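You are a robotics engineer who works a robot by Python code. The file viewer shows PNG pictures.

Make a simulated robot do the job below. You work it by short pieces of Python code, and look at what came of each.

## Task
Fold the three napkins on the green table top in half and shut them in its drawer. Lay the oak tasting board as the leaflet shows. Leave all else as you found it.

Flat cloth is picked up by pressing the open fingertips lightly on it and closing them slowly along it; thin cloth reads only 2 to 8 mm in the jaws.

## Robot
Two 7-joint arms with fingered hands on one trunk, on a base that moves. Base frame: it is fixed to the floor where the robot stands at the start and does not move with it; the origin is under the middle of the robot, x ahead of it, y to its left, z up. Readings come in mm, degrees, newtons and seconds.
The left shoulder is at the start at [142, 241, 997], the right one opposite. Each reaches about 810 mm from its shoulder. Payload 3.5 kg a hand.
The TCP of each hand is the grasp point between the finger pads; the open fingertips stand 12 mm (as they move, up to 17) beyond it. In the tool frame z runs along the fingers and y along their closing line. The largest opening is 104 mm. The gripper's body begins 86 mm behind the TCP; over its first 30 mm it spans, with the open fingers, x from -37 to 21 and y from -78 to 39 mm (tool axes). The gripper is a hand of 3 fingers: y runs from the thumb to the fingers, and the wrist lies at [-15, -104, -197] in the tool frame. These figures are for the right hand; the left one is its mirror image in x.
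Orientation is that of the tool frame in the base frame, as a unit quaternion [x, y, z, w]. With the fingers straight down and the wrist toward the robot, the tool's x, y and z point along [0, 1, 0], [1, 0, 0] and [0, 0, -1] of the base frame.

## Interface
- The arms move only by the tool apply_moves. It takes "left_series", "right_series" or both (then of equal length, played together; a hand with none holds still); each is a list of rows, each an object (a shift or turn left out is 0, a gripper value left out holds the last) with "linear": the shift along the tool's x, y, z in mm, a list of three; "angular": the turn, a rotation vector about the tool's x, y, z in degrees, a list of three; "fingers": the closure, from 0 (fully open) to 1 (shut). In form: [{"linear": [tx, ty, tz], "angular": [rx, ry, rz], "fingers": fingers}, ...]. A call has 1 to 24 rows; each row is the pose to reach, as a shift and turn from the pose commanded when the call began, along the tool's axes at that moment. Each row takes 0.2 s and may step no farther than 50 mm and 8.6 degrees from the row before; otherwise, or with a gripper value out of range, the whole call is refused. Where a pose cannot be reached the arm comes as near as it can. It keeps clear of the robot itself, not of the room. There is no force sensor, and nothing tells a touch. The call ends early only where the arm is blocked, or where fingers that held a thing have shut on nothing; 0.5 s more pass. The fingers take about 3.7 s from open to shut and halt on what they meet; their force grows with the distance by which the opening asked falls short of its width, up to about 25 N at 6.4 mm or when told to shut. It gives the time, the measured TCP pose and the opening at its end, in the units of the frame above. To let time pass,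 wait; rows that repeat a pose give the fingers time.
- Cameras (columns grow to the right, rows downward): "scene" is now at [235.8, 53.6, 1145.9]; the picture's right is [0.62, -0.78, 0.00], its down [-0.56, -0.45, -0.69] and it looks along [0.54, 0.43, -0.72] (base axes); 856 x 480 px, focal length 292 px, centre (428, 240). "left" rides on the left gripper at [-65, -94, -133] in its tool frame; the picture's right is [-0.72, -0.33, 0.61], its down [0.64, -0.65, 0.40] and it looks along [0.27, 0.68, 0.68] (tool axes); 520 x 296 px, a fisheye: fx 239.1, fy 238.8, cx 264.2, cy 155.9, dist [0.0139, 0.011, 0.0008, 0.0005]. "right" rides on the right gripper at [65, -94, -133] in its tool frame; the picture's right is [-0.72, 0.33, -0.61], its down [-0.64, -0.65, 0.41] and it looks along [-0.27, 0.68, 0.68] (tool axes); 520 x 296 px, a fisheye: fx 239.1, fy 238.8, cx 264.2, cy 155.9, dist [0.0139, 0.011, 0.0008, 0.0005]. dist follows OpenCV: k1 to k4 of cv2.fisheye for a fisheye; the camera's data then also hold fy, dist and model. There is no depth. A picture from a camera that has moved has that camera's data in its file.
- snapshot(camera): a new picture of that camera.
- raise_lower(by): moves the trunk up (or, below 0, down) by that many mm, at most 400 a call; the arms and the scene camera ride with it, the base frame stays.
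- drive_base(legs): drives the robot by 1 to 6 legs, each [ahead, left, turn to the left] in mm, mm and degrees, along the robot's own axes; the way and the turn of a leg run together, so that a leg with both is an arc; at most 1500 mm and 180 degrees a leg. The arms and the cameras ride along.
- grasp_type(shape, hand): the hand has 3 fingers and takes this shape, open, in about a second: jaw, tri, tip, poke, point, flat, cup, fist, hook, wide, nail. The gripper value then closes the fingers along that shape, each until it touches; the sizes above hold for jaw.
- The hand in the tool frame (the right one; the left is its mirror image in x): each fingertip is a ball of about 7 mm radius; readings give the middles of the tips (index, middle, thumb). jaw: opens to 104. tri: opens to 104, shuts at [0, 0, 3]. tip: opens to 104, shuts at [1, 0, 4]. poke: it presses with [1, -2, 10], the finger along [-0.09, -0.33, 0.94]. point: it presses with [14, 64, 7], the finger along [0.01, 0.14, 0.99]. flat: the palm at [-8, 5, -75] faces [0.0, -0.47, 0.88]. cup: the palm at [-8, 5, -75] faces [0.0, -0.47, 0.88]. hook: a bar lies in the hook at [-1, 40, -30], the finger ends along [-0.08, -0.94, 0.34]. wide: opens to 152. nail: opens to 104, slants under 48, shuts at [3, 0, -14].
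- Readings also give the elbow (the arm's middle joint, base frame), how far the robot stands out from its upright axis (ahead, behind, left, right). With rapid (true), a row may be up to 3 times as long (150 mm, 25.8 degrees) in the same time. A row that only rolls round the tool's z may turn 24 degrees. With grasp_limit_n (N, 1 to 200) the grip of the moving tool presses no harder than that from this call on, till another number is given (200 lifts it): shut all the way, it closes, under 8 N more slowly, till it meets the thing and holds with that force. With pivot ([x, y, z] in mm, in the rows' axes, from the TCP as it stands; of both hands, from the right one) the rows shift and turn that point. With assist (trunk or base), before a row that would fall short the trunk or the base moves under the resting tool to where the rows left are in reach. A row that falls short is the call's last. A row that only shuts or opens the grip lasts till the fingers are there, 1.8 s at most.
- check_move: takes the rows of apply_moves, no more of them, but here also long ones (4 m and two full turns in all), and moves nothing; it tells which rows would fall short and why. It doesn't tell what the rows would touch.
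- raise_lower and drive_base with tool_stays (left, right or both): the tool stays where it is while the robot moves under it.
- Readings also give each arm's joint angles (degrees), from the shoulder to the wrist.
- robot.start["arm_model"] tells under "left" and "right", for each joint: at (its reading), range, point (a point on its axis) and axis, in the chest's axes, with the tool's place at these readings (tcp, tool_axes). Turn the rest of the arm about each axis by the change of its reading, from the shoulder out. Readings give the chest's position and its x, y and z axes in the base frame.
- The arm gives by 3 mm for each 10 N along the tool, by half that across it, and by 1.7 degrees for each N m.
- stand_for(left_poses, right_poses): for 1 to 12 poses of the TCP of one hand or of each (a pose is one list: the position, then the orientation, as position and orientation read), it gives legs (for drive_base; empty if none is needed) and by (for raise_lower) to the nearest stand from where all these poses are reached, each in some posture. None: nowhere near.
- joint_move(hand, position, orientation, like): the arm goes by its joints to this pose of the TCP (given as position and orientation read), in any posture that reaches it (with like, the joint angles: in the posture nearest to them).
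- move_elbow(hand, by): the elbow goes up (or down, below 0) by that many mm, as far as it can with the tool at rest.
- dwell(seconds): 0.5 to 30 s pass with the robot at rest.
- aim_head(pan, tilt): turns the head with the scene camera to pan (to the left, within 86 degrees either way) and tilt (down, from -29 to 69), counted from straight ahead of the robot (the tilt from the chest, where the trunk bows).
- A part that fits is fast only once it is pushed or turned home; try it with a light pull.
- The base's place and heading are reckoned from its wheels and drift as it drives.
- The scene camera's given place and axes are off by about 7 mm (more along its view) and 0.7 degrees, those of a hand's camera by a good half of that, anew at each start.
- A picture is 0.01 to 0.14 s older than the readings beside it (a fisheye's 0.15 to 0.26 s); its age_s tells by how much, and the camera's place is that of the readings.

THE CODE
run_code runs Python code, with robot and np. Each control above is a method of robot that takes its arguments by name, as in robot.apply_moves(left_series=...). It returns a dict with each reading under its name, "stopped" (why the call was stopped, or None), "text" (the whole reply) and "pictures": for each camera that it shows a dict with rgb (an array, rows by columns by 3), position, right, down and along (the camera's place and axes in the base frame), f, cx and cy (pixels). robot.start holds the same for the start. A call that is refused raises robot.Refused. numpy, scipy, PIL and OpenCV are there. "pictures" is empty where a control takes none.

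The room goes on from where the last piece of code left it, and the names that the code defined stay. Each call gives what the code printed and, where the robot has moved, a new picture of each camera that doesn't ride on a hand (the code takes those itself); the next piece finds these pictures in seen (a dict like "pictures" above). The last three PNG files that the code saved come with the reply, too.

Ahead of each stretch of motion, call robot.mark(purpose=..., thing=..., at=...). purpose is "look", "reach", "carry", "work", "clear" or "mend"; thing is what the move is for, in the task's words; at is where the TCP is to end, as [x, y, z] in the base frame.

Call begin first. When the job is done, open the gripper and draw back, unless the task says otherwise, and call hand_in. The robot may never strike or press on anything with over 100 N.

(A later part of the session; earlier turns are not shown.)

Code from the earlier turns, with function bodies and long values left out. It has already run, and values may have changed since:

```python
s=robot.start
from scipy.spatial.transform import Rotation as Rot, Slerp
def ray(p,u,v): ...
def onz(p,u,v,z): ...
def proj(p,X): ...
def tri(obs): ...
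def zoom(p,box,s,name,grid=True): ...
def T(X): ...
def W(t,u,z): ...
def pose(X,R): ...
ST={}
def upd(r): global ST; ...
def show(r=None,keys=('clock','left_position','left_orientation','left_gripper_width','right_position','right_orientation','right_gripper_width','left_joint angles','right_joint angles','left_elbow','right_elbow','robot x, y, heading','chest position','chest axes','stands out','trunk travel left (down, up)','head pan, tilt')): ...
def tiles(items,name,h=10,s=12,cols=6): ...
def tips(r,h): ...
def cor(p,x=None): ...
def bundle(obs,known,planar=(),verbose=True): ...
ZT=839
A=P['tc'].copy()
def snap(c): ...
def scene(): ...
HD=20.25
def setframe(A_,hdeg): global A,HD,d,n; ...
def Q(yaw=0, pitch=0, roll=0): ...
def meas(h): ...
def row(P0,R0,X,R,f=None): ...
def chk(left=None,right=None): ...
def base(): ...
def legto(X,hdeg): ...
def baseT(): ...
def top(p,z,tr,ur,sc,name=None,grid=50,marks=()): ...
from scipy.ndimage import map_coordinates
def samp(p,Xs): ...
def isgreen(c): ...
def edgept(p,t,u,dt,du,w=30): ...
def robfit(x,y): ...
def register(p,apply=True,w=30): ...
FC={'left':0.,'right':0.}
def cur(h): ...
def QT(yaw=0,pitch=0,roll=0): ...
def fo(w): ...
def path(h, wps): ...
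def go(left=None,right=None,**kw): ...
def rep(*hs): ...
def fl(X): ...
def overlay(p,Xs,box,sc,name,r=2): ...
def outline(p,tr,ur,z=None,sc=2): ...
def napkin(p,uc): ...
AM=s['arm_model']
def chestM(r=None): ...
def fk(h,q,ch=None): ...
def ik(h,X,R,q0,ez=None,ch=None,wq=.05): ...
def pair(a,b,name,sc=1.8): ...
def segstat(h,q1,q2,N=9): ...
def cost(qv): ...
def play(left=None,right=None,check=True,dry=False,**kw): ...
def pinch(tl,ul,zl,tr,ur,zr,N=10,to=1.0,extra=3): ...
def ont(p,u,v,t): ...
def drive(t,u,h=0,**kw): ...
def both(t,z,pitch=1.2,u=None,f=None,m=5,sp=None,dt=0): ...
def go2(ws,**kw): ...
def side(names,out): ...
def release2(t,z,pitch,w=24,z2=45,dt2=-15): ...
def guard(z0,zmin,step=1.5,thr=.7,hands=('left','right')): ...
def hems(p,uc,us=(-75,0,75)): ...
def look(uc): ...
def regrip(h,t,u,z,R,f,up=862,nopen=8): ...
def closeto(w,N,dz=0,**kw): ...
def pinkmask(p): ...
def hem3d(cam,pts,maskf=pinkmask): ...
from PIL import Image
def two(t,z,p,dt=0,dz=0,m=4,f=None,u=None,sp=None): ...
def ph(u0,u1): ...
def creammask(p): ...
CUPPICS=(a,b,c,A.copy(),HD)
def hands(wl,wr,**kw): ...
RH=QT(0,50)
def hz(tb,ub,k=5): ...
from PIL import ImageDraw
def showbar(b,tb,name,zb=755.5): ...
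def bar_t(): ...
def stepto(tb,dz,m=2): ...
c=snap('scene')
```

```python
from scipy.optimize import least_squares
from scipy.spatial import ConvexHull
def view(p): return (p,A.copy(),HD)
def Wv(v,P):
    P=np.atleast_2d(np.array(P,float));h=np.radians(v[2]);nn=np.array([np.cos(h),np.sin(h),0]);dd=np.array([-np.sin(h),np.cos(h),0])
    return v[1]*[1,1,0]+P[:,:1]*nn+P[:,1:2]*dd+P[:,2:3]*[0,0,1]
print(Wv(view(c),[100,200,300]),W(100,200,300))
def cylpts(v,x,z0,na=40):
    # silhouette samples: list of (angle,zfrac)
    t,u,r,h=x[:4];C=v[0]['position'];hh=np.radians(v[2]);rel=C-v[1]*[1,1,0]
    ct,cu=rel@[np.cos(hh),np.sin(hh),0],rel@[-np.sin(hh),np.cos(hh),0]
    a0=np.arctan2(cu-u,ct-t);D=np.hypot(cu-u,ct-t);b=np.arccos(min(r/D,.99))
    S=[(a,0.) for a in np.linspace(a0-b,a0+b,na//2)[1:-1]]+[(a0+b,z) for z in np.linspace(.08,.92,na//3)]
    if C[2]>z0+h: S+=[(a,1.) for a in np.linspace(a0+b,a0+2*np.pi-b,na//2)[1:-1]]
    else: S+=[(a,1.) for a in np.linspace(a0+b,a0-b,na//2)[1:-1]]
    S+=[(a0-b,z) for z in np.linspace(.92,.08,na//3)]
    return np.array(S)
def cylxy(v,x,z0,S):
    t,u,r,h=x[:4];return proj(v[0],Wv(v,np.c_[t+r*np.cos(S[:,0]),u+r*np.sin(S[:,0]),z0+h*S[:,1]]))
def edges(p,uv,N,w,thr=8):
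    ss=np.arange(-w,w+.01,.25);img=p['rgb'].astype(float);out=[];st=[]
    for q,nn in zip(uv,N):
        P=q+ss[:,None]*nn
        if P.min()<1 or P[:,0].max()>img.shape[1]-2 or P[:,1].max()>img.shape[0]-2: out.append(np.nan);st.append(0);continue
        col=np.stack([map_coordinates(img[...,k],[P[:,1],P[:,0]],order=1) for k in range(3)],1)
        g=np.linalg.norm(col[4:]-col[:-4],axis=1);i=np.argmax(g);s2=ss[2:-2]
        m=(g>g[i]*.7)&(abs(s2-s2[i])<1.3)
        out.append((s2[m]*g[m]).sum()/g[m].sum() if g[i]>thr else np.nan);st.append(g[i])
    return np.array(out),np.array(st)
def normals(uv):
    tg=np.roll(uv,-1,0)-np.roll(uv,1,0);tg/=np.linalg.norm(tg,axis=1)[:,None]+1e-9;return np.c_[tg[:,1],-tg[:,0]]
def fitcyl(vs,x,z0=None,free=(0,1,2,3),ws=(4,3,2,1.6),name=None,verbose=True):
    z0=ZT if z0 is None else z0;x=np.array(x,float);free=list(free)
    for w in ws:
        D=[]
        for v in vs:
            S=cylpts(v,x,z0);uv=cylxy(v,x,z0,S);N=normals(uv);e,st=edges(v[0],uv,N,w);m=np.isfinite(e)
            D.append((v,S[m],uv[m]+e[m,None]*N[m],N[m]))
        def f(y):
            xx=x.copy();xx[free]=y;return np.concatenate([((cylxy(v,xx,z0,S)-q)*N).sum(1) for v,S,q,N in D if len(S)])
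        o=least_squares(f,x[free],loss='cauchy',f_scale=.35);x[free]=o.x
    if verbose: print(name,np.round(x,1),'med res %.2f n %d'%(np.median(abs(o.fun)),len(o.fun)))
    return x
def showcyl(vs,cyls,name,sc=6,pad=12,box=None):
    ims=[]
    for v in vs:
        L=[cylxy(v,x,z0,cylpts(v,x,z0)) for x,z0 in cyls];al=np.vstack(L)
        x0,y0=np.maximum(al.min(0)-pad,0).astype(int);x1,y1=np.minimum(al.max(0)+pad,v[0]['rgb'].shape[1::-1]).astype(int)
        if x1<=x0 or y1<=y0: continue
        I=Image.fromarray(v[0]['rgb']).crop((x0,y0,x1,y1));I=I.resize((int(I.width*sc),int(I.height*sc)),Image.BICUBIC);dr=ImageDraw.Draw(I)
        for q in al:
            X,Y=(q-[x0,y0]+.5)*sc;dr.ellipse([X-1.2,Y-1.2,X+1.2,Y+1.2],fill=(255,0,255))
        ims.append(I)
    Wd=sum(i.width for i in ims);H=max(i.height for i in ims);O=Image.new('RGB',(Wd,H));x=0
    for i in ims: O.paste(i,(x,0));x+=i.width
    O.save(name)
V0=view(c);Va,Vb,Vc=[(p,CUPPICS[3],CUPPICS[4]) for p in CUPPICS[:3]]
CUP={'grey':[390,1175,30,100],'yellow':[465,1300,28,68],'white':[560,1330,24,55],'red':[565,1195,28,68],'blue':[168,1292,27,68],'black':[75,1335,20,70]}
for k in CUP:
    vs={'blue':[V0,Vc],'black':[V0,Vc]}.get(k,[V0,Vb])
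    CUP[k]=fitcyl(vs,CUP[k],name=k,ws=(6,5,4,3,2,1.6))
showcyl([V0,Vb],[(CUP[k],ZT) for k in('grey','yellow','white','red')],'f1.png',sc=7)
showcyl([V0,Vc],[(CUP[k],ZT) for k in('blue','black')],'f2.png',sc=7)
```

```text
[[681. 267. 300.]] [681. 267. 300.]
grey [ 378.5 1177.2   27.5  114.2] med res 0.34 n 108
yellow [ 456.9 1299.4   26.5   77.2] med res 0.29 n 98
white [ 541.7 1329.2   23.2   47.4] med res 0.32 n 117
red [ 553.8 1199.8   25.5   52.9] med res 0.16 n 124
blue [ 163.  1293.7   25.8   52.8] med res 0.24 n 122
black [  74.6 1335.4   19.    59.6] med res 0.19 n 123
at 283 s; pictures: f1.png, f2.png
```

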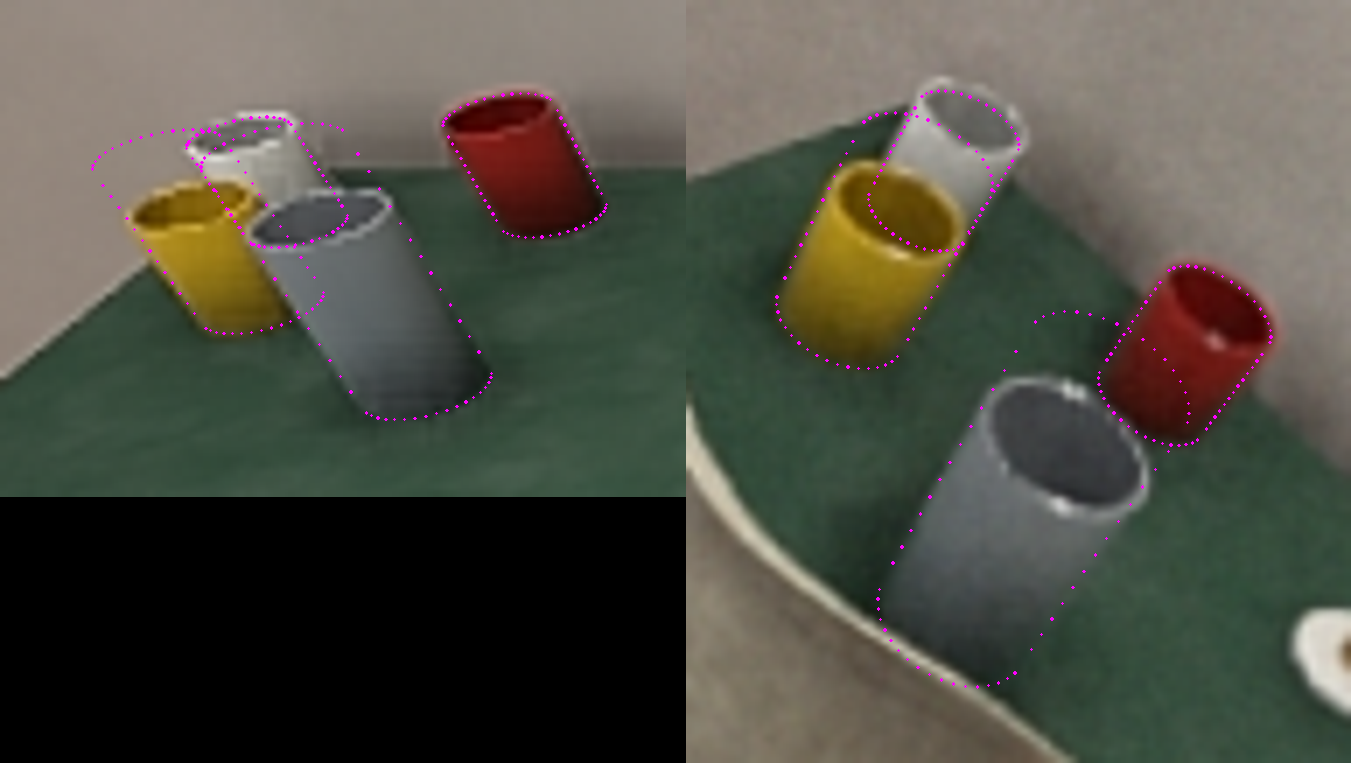

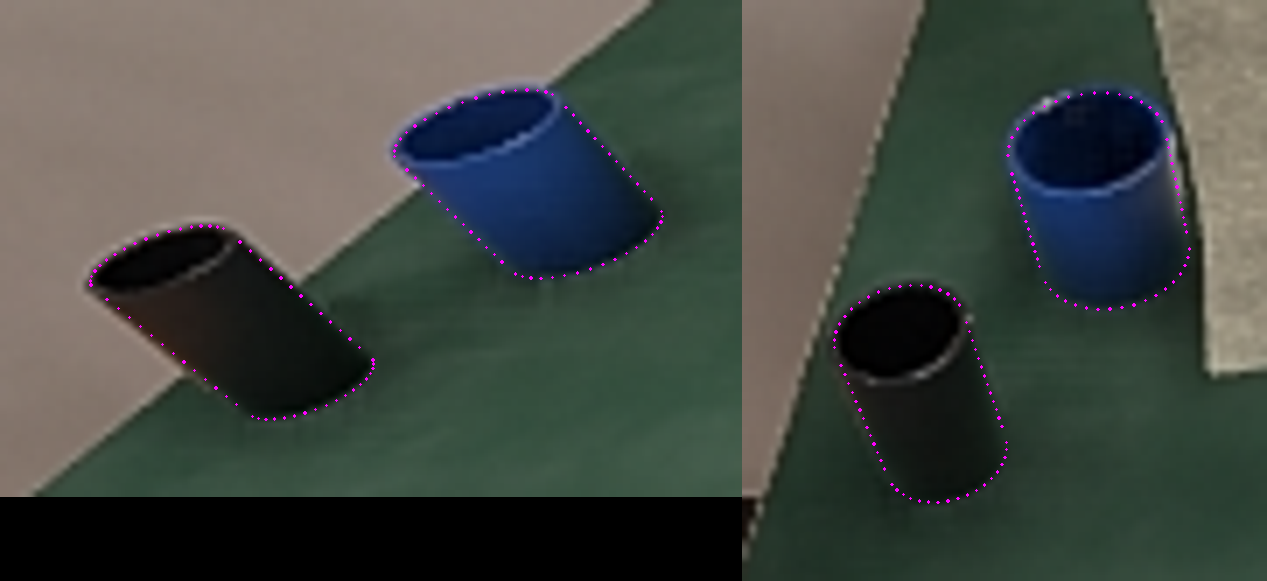

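```python
CUP['grey']=fitcyl([V0,Vb],[378.5,1177.2,27.5,86],name='grey',ws=(3,2,1.6))
CUP['yellow']=fitcyl([V0,Vb],[457,1299.4,26,54],name='yellow',ws=(2,1.6))
CUP['white']=np.array([541.7,1329.2,24,50])
top(c,863,(300,560),(580,1120),2.8,'t.png',grid=20)
showcyl([V0,Vb],[(CUP[k],ZT) for k in('grey','yellow','white','red')],'f1.png',sc=7)
```

```text
grey [ 378.6 1177.    27.8   84.3] med res 0.30 n 117
yellow [ 456.4 1299.5   26.2   51.3] med res 0.21 n 113
at 283 s; pictures: t.png, f1.png
```

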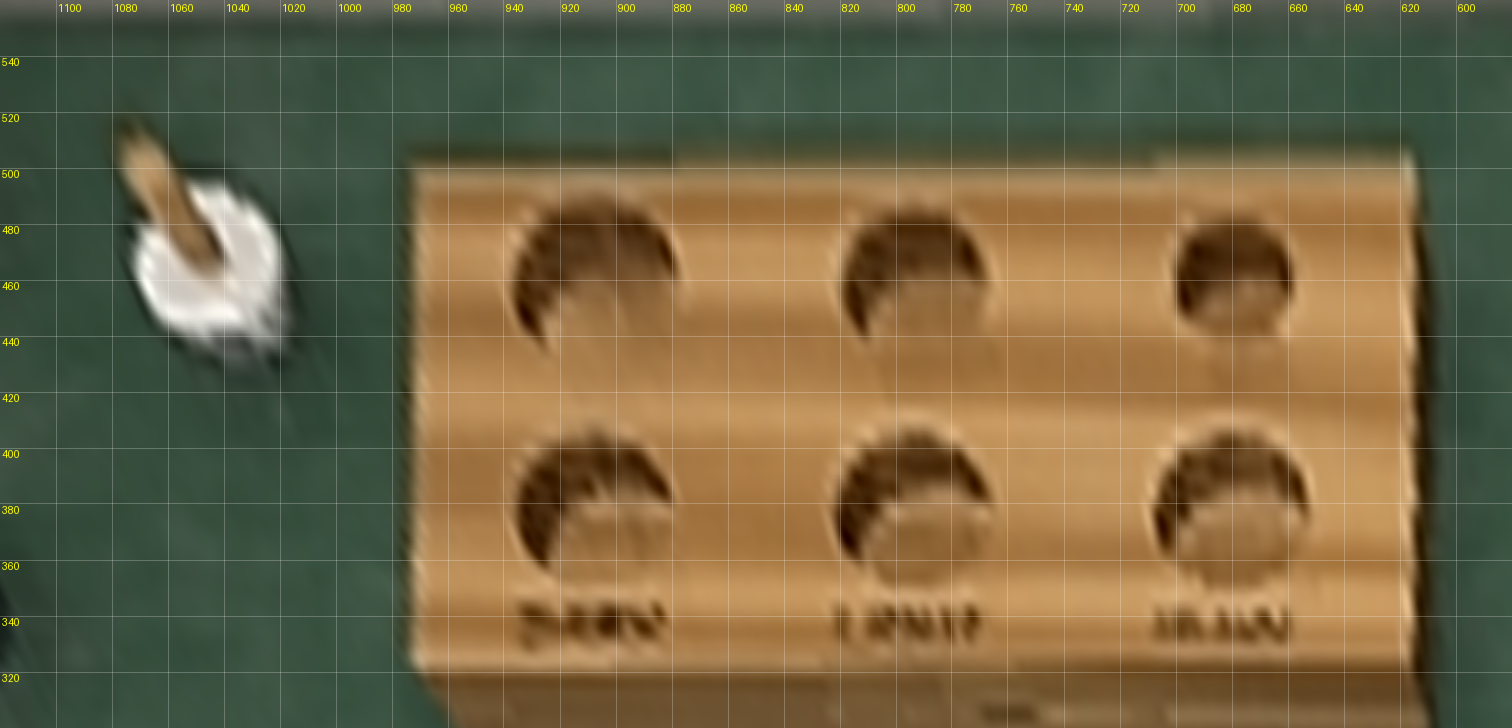

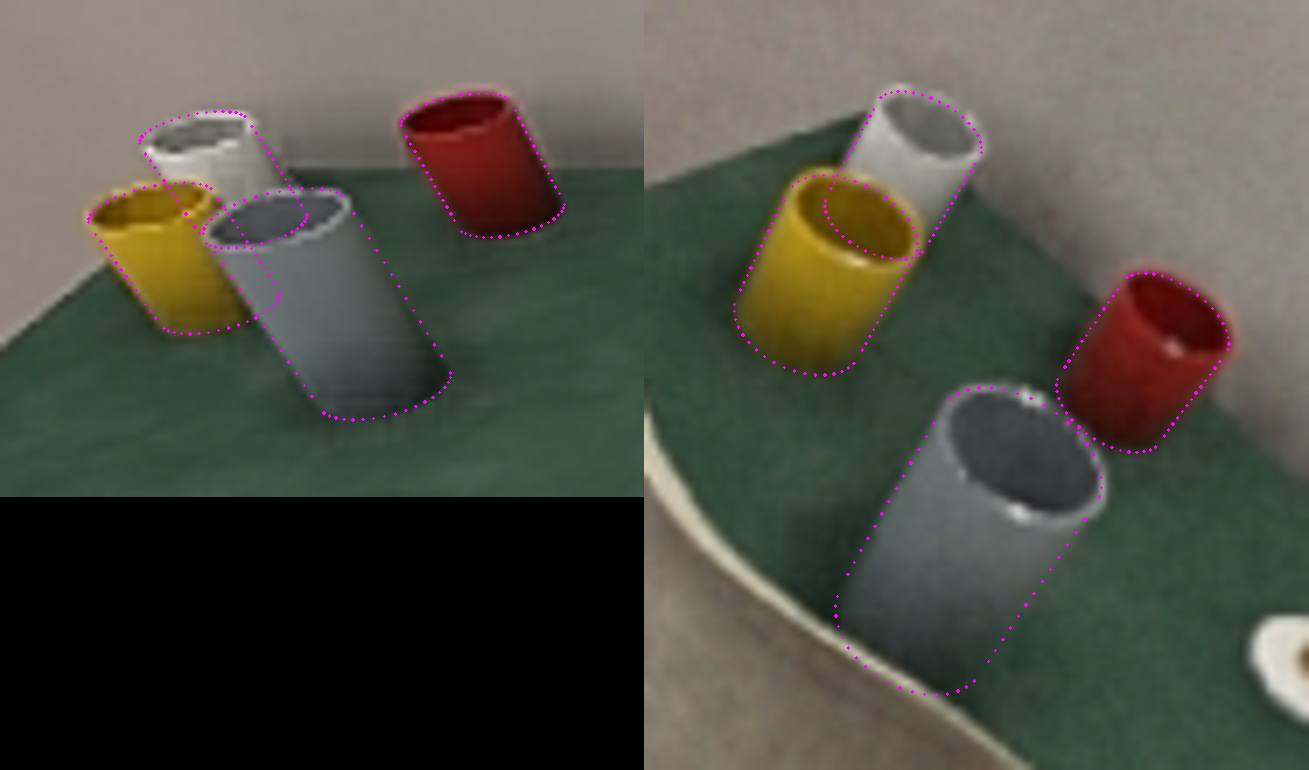

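```python
print('wall',[T(onz(c,u,v,0)) for u,v in[(620,251),(700,251),(300,253)]])
def chest_at(t,u,h):
    hh=np.radians(HD+h);bw=np.radians(7.4)
    M=Rot.from_euler('z',hh).as_matrix()@Rot.from_euler('y',bw).as_matrix()
    return W(t,u,1205)+43*np.array([np.cos(hh),np.sin(hh),0]),M
PO={'grey':(378,1177,902,0),'white':(542,1329,872,-10),'black':(75,1335,881,25),'lid':(495,1062,865,-10),'red':(554,1200,874,0),'yellow':(456,1299,874,0),'blue':(163,1294,874,15),
 'Hg':(460,907,912,-25),'Hw':(460,793,882,-30),'Hk':(460,679,891,-35),'Hl':(460,793,915,-30),'Hr':(378,907,884,-60),'Hy':(378,793,884,-60),'Hb':(378,679,884,-60)}
q0=np.array(ST['left_joint angles'],float);lo,hi=np.array(AM['left']['range']).T
def evalstand(t,u,h,p=6,pr=False):
    ch=chest_at(t,u,h);worst=1e9
    for k,(tt,uu,z,y) in PO.items():
        q,e,pts=ik('left',W(tt,uu,z),QT(y,p),q0,ch=ch,wq=.02);m=min((q-lo).min(),(hi-q).min())
        D=np.linalg.norm(pts[5]-pts[1])
        if pr: print(k,np.round(q),round(e,1),'D',round(D),'elb',T(pts[3]))
        worst=min(worst,m-e*5)
    return worst
for t in(-330,-290,-250):
    for h in(-15,-30,-45):
        print(t,h,[(u,round(evalstand(t,u,h))) for u in(820,870,920,970)])
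```

```text
wall [array([ 618. , -748.5,    0. ]), array([  614.1, -1232.4,     0. ]), array([ 617.9, 1182.5,    0. ])]
-330 -15 [(820, -488), (870, -413), (920, -420), (970, -541)]
-330 -30 [(820, -384), (870, -299), (920, -225), (970, -277)]
-330 -45 [(820, -362), (870, -267), (920, -181), (970, -106)]
-290 -15 [(820, -354), (870, -278), (920, -291), (970, -413)]
-290 -30 [(820, -264), (870, -179), (920, -104), (970, -158)]
-290 -45 [(820, -254), (870, -158), (920, -72), (970, 0)]
-250 -15 [(820, -230), (870, -153), (920, -171), (970, -293)]
-250 -30 [(820, -155), (870, -69), (920, 0), (970, -103)]
-250 -45 [(820, -156), (870, -60), (920, -54), (970, -42)]
at 283 s; pictures: none, as the robot has not moved
```

```python
for st in[(-250,930,-35,14),(-270,960,-42,14)]:
    print(st,evalstand(*st,pr=True))
def qT(t,u,z,y,p):return [float(v) for v in W(t,u,z)]+[float(v) for v in QT(y,p).as_quat()]
ks=['grey','white','black','red','yellow','blue','Hg','Hw','Hk','Hr','Hb']
try:
    r=robot.stand_for(left_poses=[qT(*PO[k],14) for k in ks]);print({k:v for k,v in r.items() if k not in('pictures',)})
except Exception as e: print(e)
```

```text
grey [-14.  32.  40. 121.  24. -68.  22.] 0.0 D 335 elb [ -17.9 1275.8  966.2]
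white [ 20.  57.  28.  43.  67. -47. -39.] 0.0 D 561 elb [ 137.2 1270.  1058.8]
black [  31.  114. -138.  141.  -51.  -84.  172.] 0.0 D 249 elb [  51.1 1358.5 1290.5]
lid [ 34.  73. -45.  92.  26. -41.  67.] 0.0 D 446 elb [ 156.  1284.6 1116.6]
red [ 37.  77. -47.  70.  43. -28.  54.] 0.0 D 508 elb [ 154.4 1294.1 1136.7]
yellow [ -9.  42.  46.  87.  42. -53.  -1.] 0.0 D 460 elb [  31.5 1292.5  995.8]
blue [  29.  117. -115.  140.  -41.  -69.  160.] 0.0 D 253 elb [  56.1 1351.2 1304.9]
Hg [ 44.  57. -41.  98.  29. -55.  48.] 0.0 D 425 elb [ 181.  1219.8 1072.7]
Hw [ 53.  38. -48.  82.  23. -54.  44.] 0.0 D 477 elb [ 194.6 1120.6 1041.8]
Hk [ 64.  20. -51.  58.  23. -49.  36.] 0.0 D 534 elb [ 194.2 1011.6 1058.9]
Hl [ 55.  39. -46.  85.  25. -58.  42.] 0.0 D 467 elb [ 200.1 1122.  1051.1]
Hr [ 38.  70. -47. 102.  67. -29.   3.] 0.0 D 409 elb [ 163.5 1271.  1106.5]
Hy [ 48.  49. -48.  94.  51. -42.  11.] 0.0 D 438 elb [ 187.7 1178.  1052.1]
Hb [ 57.  29. -51.  77.  43. -45.  12.] 0.0 D 491 elb [ 193.7 1066.9 1039.5]
(-250, 930, -35, 14) -0.12767291507416947
grey [-16.  29.  46. 121.  23. -69.  22.] 0.0 D 335 elb [ -16.3 1274.3  961.3]
white [ 12.  56.  43.  44.  63. -48. -39.] 0.0 D 560 elb [ 136.8 1270.1 1053.9]
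black [  38.  115. -147.  143.  -48.  -86.  172.] 3.3 D 241 elb [  64.7 1357.8 1288.7]
lid [ 34.  81. -51.  91.  24. -38.  78.] 0.0 D 447 elb [ 170.2 1282.6 1146.7]
red [ 36.  85. -56.  70.  42. -24.  67.] 0.0 D 509 elb [ 166.2 1291.9 1164.4]
yellow [-13.  39.  55.  88.  41. -54.  -1.] 0.0 D 458 elb [  32.5 1291.4  990.6]
blue [  26.  116. -118.  141.  -40.  -75.  166.] 0.0 D 250 elb [  92.5 1338.  1300.4]
Hg [ 41.  64. -40.  97.  30. -53.  53.] 0.0 D 428 elb [ 188.8 1224.2 1090.9]
Hw [ 51.  44. -45.  80.  24. -53.  46.] 0.0 D 481 elb [ 197.6 1122.5 1049. ]
Hk [ 64.  25. -49.  56.  24. -48.  37.] 0.0 D 539 elb [ 193.1 1010.8 1064. ]
Hl [ 53.  45. -43.  83.  26. -57.  44.] 0.0 D 471 elb [ 202.7 1124.3 1058.4]
Hr [ 41.  78. -55. 102.  66. -22.  12.] 0.0 D 412 elb [ 178.  1269.9 1139. ]
Hy [ 46.  55. -46.  93.  52. -39.  15.] 0.0 D 441 elb [ 194.5 1181.  1065.7]
Hb [ 56.  34. -48.  75.  44. -44.  13.] 0.0 D 496 elb [ 194.9 1067.6 1045.1]
(-270, 960, -42, 14) -16.44385660984883
{'stopped': None, 'text': 'legs: [[525.0, 450.0, 0.0], [0.0, 0.0, -30.0]]\nby: 0.0', 'legs': [[525.0, 450.0, 0.0], [0.0, 0.0, -30.0]], 'by': 0.0}
at 283 s; pictures: scene
```

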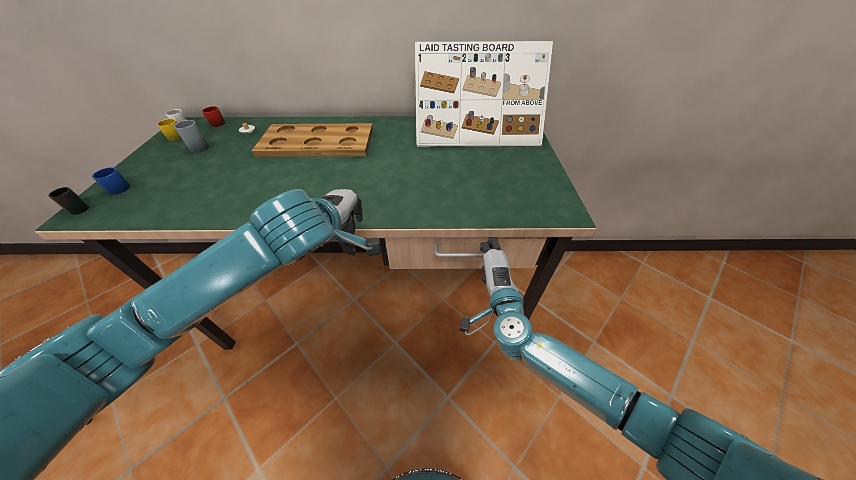

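```python
def best(k,ch,p,yaws,ez=1070):
    tt,uu,z,_=PO[k];out=[]
    for y in yaws:
        q,e,pts=ik('left',W(tt,uu,z),QT(y,p),np.array([30,45,-45,95,25,-70,50.]),ch=ch,wq=.02,ez=ez);m=min((q-lo).min(),(hi-q).min())
        out.append((m-e*5,y,q,e,np.linalg.norm(pts[5]-pts[1]),T(pts[3])))
    return out
def show(st,ks,p):
    ch=chest_at(*st);print('stand',st)
    for k,ys in ks:
        for m,y,q,e,D,el in best(k,ch,p,ys): print('  ',k,y,np.round(q),'m %.0f e %.1f D %.0f'%(m,e,D),np.round(el))
show((-260,830,-12),[('black',(-20,0,20)),('blue',(-20,0,20)),('grey',(0,)),('Hg',(-20,)),('Hk',(-35,)),('Hb',(-60,))],10)
show((-235,965,-22),[('white',(-15,10)),('red',(0,)),('yellow',(0,)),('lid',(-10,)),('Hw',(-35,)),('Hr',(-60,)),('Hy',(-60,)),('Hb',(-60,)),('blue',(-20,0))],12)
```

```text
stand (-260, 830, -12)
   black -20 [-52.  34.  63. 108.  98. -56. -51.] m 14 e 0.0 D 386 [-302. 1277. 1070.]
   black 0 [-54.  28.  61. 119.  76. -45. -20.] m 12 e 0.0 D 343 [-326. 1259. 1070.]
   black 20 [-55.  27.  56. 129.  44. -45.  21.] m 11 e 0.0 D 303 [-334. 1252. 1070.]
   blue -20 [-45.  47.  50. 108.  87. -47. -34.] m 21 e 0.0 D 388 [-236. 1310. 1070.]
   blue 0 [-47.  44.  48. 119.  57. -42.   6.] m 18 e 0.0 D 346 [-253. 1304. 1070.]
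   blue 20 [-47.  45.  42. 126.  27. -52.  46.] m 18 e 0.0 D 314 [-246. 1306. 1070.]
   grey 0 [ 27.  62. -20.  96.  40. -53.  34.] m 48 e 0.0 D 432 [ -20. 1293. 1070.]
   Hg -20 [ 65.  31. -53.  71.  38. -54.  27.] m 54 e 0.0 D 505 [ 111. 1134. 1070.]
   Hk -35 [ 71. -15.  -9.  24.   7. -40.  -8.] m -45 e 10.6 D 579 [ 100.  914. 1098.]
   Hb -60 [ 68.   5. -56.  50.  61. -46. -17.] m 28 e 0.0 D 551 [ 118.  996. 1070.]
stand (-235, 965, -22)
   white -15 [ 47.  51. -11.  42.  70. -45. -33.] m 40 e 0.0 D 562 [ 135. 1323. 1070.]
   white 10 [ 43.  56. -26.  59.  37. -42.  30.] m 57 e 0.0 D 533 [ 121. 1341. 1070.]
   red 0 [ 53.  50. -41.  63.  35. -44.  35.] m 61 e 0.0 D 524 [ 147. 1305. 1070.]
   yellow 0 [ 11.  64.  -6.  89.  38. -44.  35.] m 55 e 0.0 D 455 [  48. 1401. 1070.]
   lid -10 [ 56.  48. -58.  81.  27. -50.  54.] m 63 e 0.0 D 478 [ 154. 1292. 1070.]
   Hw -35 [ 69.  14. -62.  56.  32. -45.  32.] m 37 e 0.0 D 539 [ 180. 1108. 1070.]
   Hr -60 [ 60.  44. -62.  90.  62. -41.   2.] m 54 e 0.0 D 450 [ 164. 1271. 1070.]
   Hy -60 [ 67.  26. -69.  75.  55. -41.  10.] m 49 e 0.0 D 494 [ 186. 1170. 1070.]
   Hb -60 [ 68.  -1. -54.  45.  47. -42.  -4.] m 22 e 0.0 D 558 [ 153. 1035. 1070.]
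   blue -20 [-57.  25.  50. 135.  64. -40. -14.] m 9 e 0.0 D 276 [-243. 1387. 1070.]
   blue 0 [ 116.  147. -139.  143.   17.  -42.   45.] m -24 e 4.8 D 239 [-225. 1415. 1103.]
at 283 s; pictures: none, as the robot has not moved
```

```python
robot.mark(purpose='reach',thing='black cup',at=fl(W(20,1335,965)))
go(left=[(W(-172,800,965),QT(10,10),fo(62),8)],right=[(W(-115,245,832),QT(0,47),None,3),(W(-187,128,905),QT(0,40),fo(60),5)])
assert meas('left')[0][2]>950 and meas('right')[0][2]>895
upd(robot.aim_head(pan=35,tilt=43))
drive(-520,1045,-10)
c=snap('scene');register(c);rep()
a=snap('left');Image.fromarray(a['rgb']).resize((1300,740),Image.BICUBIC).save('a.png')
```

```text
left T [-175.   801.4  965.3] w 61.4 err [-3.   1.4  0.3] [-0.2  0.1 -0.7] q [30.4, 78.1, -30.2, 126.9, 36.8, -64.8, 62.1] elb [-537.2  958.6 1142. ] tips [[-6.2, 36.9, 3.8], [10.7, 37.6, 3.8], [-0.1, -39.1, 2.2]]
right T [-187.1  127.8  905.6] w 59.0 err [-0.1 -0.2  0.6] [-0.2  0.2 -0.1] q [8.5, 67.9, -41.4, 129.0, -37.5, -50.8, 96.7] elb [-573.3  -86.3 1071. ] tips [[5.3, 36.9, 3.8], [-10.2, 37.0, 4.6], [0.1, -37.2, 3.3]]
t 284.9 chest z 1204.7
leg [ 79.9 628.2  -9.5] base [-534.5 1036.    -9.3]
reg: dt 0.5 dH 0.15 n 79/81 du -1.3 [-1.3] 0 32
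reg: dt 0.0 dH 0.00 n 79/81 du 0.1 [0.1] 0 32
base [-532.3 1038.6   -9.4]
left T [   4.3 1336.8  965.6] w 61.4  q [30.4, 78.0, -30.3, 126.9, 36.7, -64.9, 62.1] elb [-328.9 1548.1 1141. ] tips [[-6.2, 36.9, 3.8], [10.7, 37.6, 3.8], [-0.1, -39.1, 2.2]]
right T [-112.1  673.6  905.3] w 59.0  q [8.5, 67.8, -41.4, 128.9, -37.6, -50.9, 96.7] elb [-527.   521.9 1071. ] tips [[5.3, 36.9, 3.8], [-10.2, 37.0, 4.6], [0.1, -37.2, 3.3]]
t 290.0 chest z 1204.8
at 290 s; pictures: scene, a.png
```

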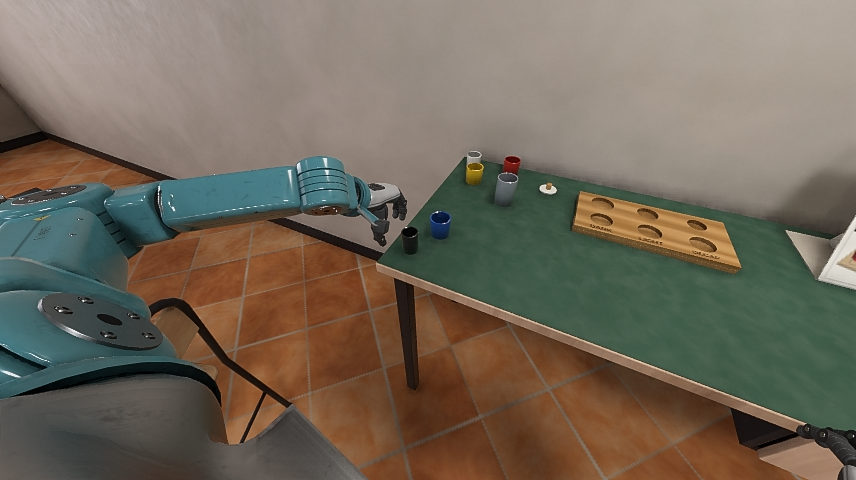

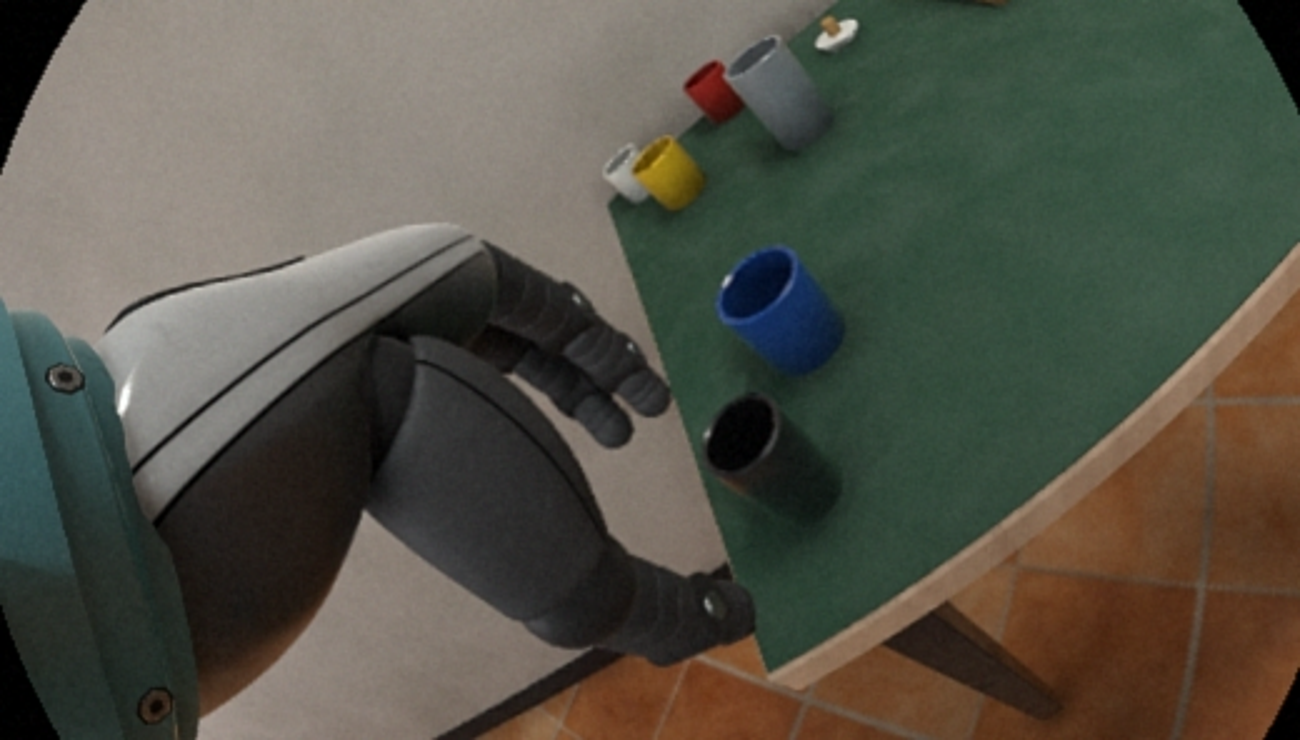

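```python
Vs,Vh=view(c),view(a)
for k in('black','blue'):
    fitcyl([Vs],CUP[k],name=k+' scene');fitcyl([Vh],CUP[k],name=k+' hand',ws=(5,4,3,2))
    CUP[k]=fitcyl([Vs,Vh],CUP[k],name=k,ws=(5,4,3,2))
showcyl([Vs,Vh],[(CUP[k],ZT) for k in('blue','black')],'f2.png',sc=6)
```

```text
black scene [  74.5 1334.8   18.9   59.9] med res 0.17 n 62
black hand [  74.5 1333.6   19.1   58.7] med res 0.31 n 56
black [  73.8 1333.9   18.6   59.7] med res 0.33 n 119
blue scene [ 163.7 1293.    25.1   52.5] med res 0.20 n 62
blue hand [ 165.2 1291.7   26.1   51.5] med res 0.24 n 58
blue [ 163.9 1292.4   25.3   52.8] med res 0.36 n 119
at 290 s; pictures: f2.png
```

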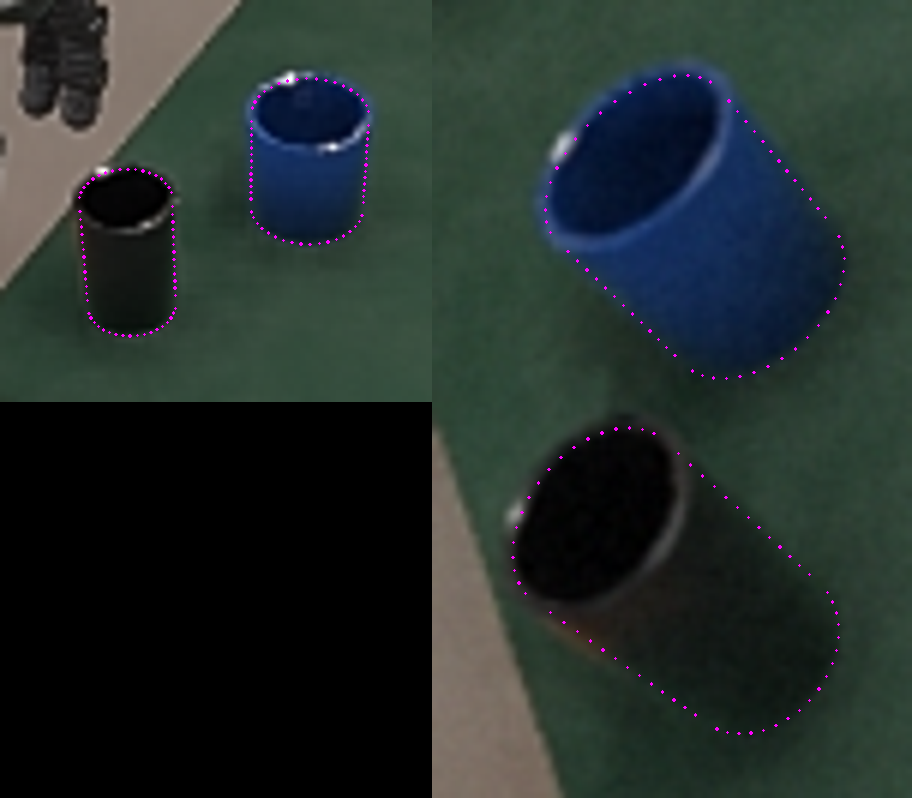

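```python
G=np.array([1.5,.7,3.5])
def tcp(P,R): return np.array(P,float)-R.apply(G)
def grip(n=12,rows=2):
    X,R=cur('left');play(left=[(X,R,1.0)]*rows,check=False,grasp_limit_n=n)
CUP['black']=np.array([74.5,1334.5,19.4,60.5])
R=QT(6,8);P=W(74.5,1334.5,880)
robot.mark(purpose='reach',thing='black cup',at=fl(tcp(P,R)))
go(left=[(tcp(P+[0,0,52],R),R,fo(58),4),(tcp(P,R),R,fo(58),4)])
a0=snap('left')
grip(12,1)
a=snap('left');c=snap('scene');pair(a0,a,'ab.png')
print([T(x) for x in tips(ST,'left')])
```

```text
left T [  73.8 1333.1  883.4] w 58.1 err [0.4 0.2 0. ] [ 0. -0.  0.] q [35.7, 58.0, -36.1, 104.6, 27.5, -63.7, 53.6] elb [-286.  1496.3 1060. ] tips [[-5.9, 36.3, 4.1], [9.8, 35.5, 4.1], [0.4, -36.6, 2.3]]
t 292.0 chest z 1204.8
left T [  73.9 1333.2  883.3] w 36.2 err [ 0.4  0.3 -0.1] [ 0. -0.  0.] q [35.7, 58.0, -36.1, 104.5, 27.5, -63.7, 53.6] elb [-286.  1496.3 1060. ] tips [[-5.8, 22.4, 3.9], [11.1, 21.8, 3.2], [0.5, -28.1, 2.5]]
t 293.4 chest z 1204.7
[array([  97.1, 1329.8,  882.6]), array([  94.6, 1346.5,  883.2]), array([  46.5, 1330.8,  876.9])]
at 293 s; pictures: scene, ab.png
```

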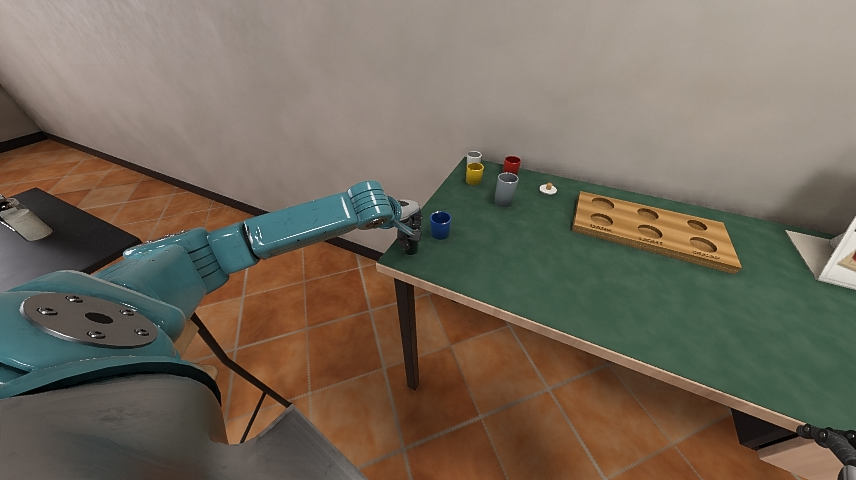

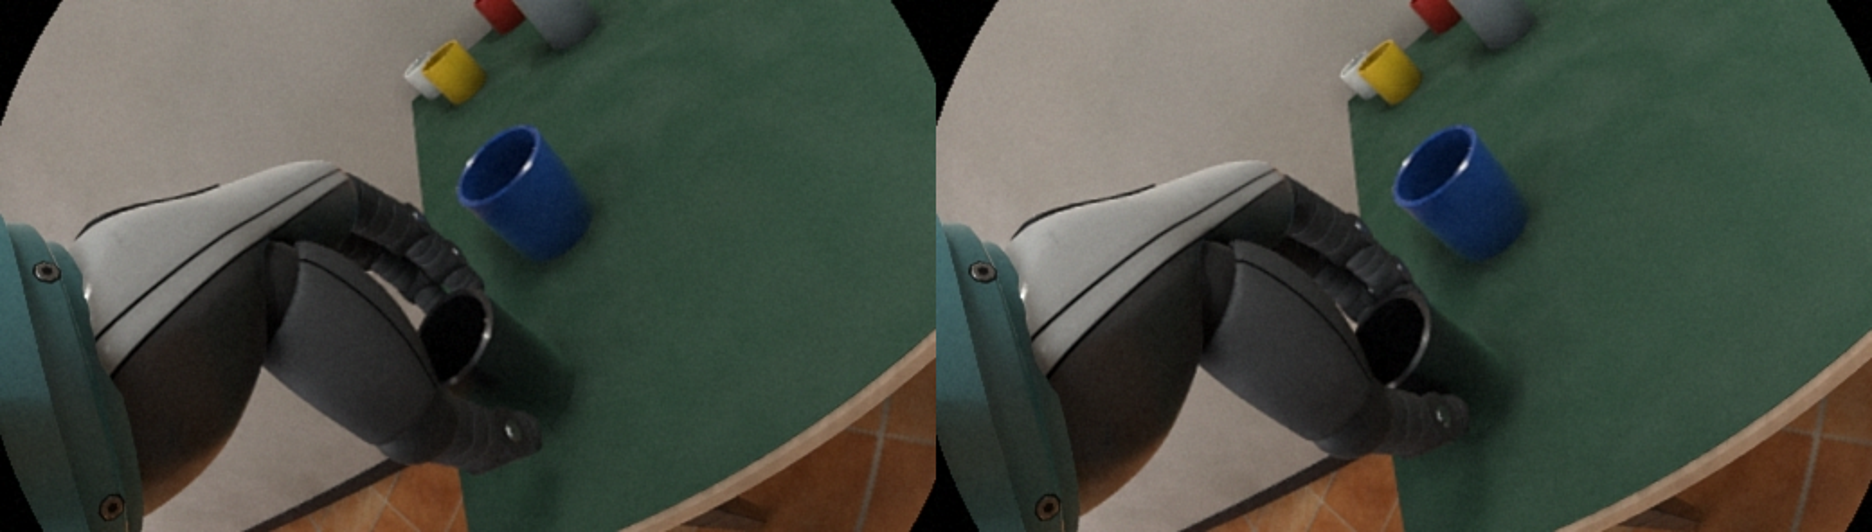

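```python
robot.mark(purpose='carry',thing='black cup',at=fl(W(460,679,893)))
X,R=cur('left')
go(left=[(X+[0,0,25],R,None,2),(W(85,1310,965),QT(4,8),None,3),(W(193,1078,968),QT(-6,8),None,8)])
assert meas('left')[0][2]>960 and 30<ST['left_gripper_width']<42
drive(-245,940,-33)
c=snap('scene');register(c);rep()
a=snap('left');Image.fromarray(a['rgb']).resize((1300,740),Image.BICUBIC).save('a.png')
```

```text
left T [ 193.3 1078.4  968. ] w 34.4 err [0.3 0.4 0. ] [ 0.2  0.1 -0.2] q [71.4, 14.5, -48.3, 64.1, 23.4, -70.3, 38.6] elb [-147.1 1278.6 1089. ] tips [[-5.8, 22.4, 3.9], [11.1, 21.8, 3.2], [0.5, -28.1, 2.5]]
t 296.5 chest z 1204.6
leg [305.7  11.6 -23.6] base [-250.6  947.2  -31.9]
reg: dt 4.8 dH 0.52 n 21/25 du 0.0 [] 0 0
reg: dt -3.5 dH -0.20 n 15/18 du 0.0 [] 0 0
base [-246.5  948.7  -32.2]
left T [436.4 704.  967.9] w 34.4  q [71.3, 14.6, -48.2, 64.4, 23.4, -70.4, 38.7] elb [ 198.9 1020.2 1088. ] tips [[-5.8, 22.4, 3.9], [11.1, 21.8, 3.2], [0.5, -28.1, 2.5]]
right T [ -0.6 448.1 905.1] w 59.0  q [8.5, 67.8, -41.4, 129.0, -37.6, -50.9, 96.7] elb [-442.1  467.4 1071. ] tips [[5.3, 36.9, 3.8], [-10.2, 37.0, 4.6], [0.1, -37.2, 3.3]]
t 298.8 chest z 1204.5
at 299 s; pictures: scene, a.png
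```

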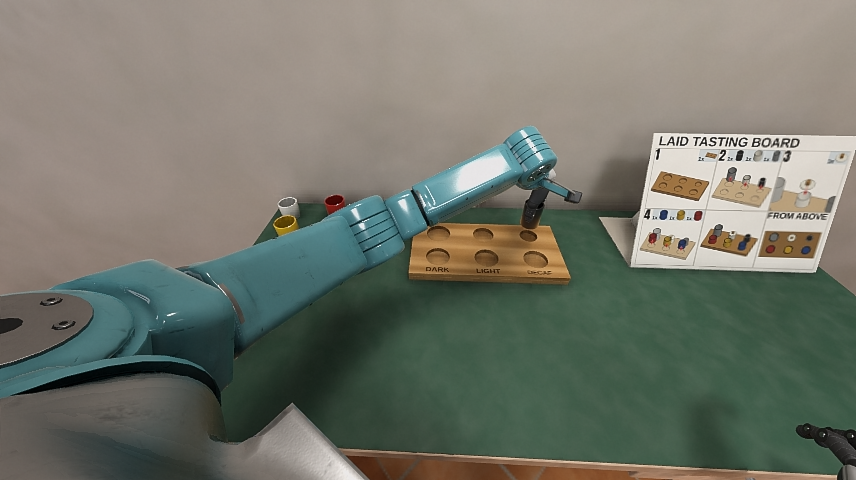

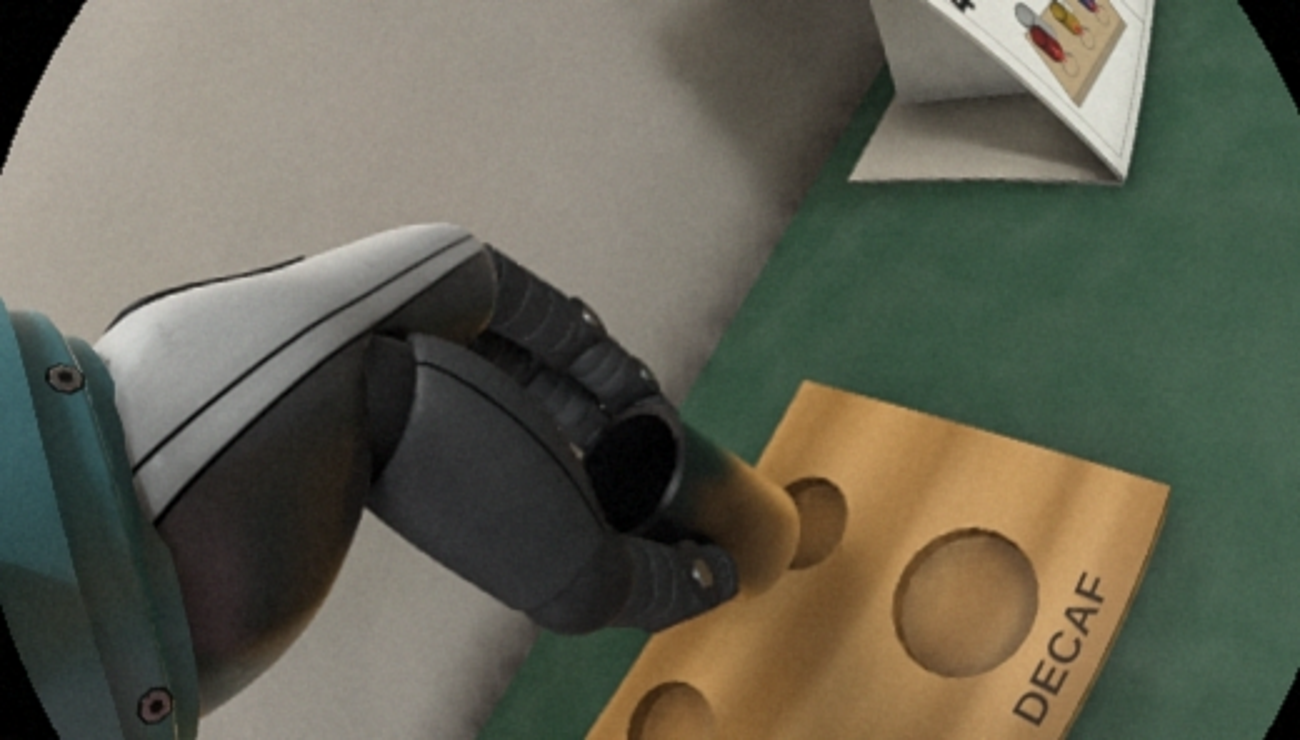

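```python
zoom(c,(400,195,590,295),7,'c.png');zoom(a,(220,140,480,296),5.5,'a.png')
```

```text
at 299 s; pictures: c.png, a.png
```

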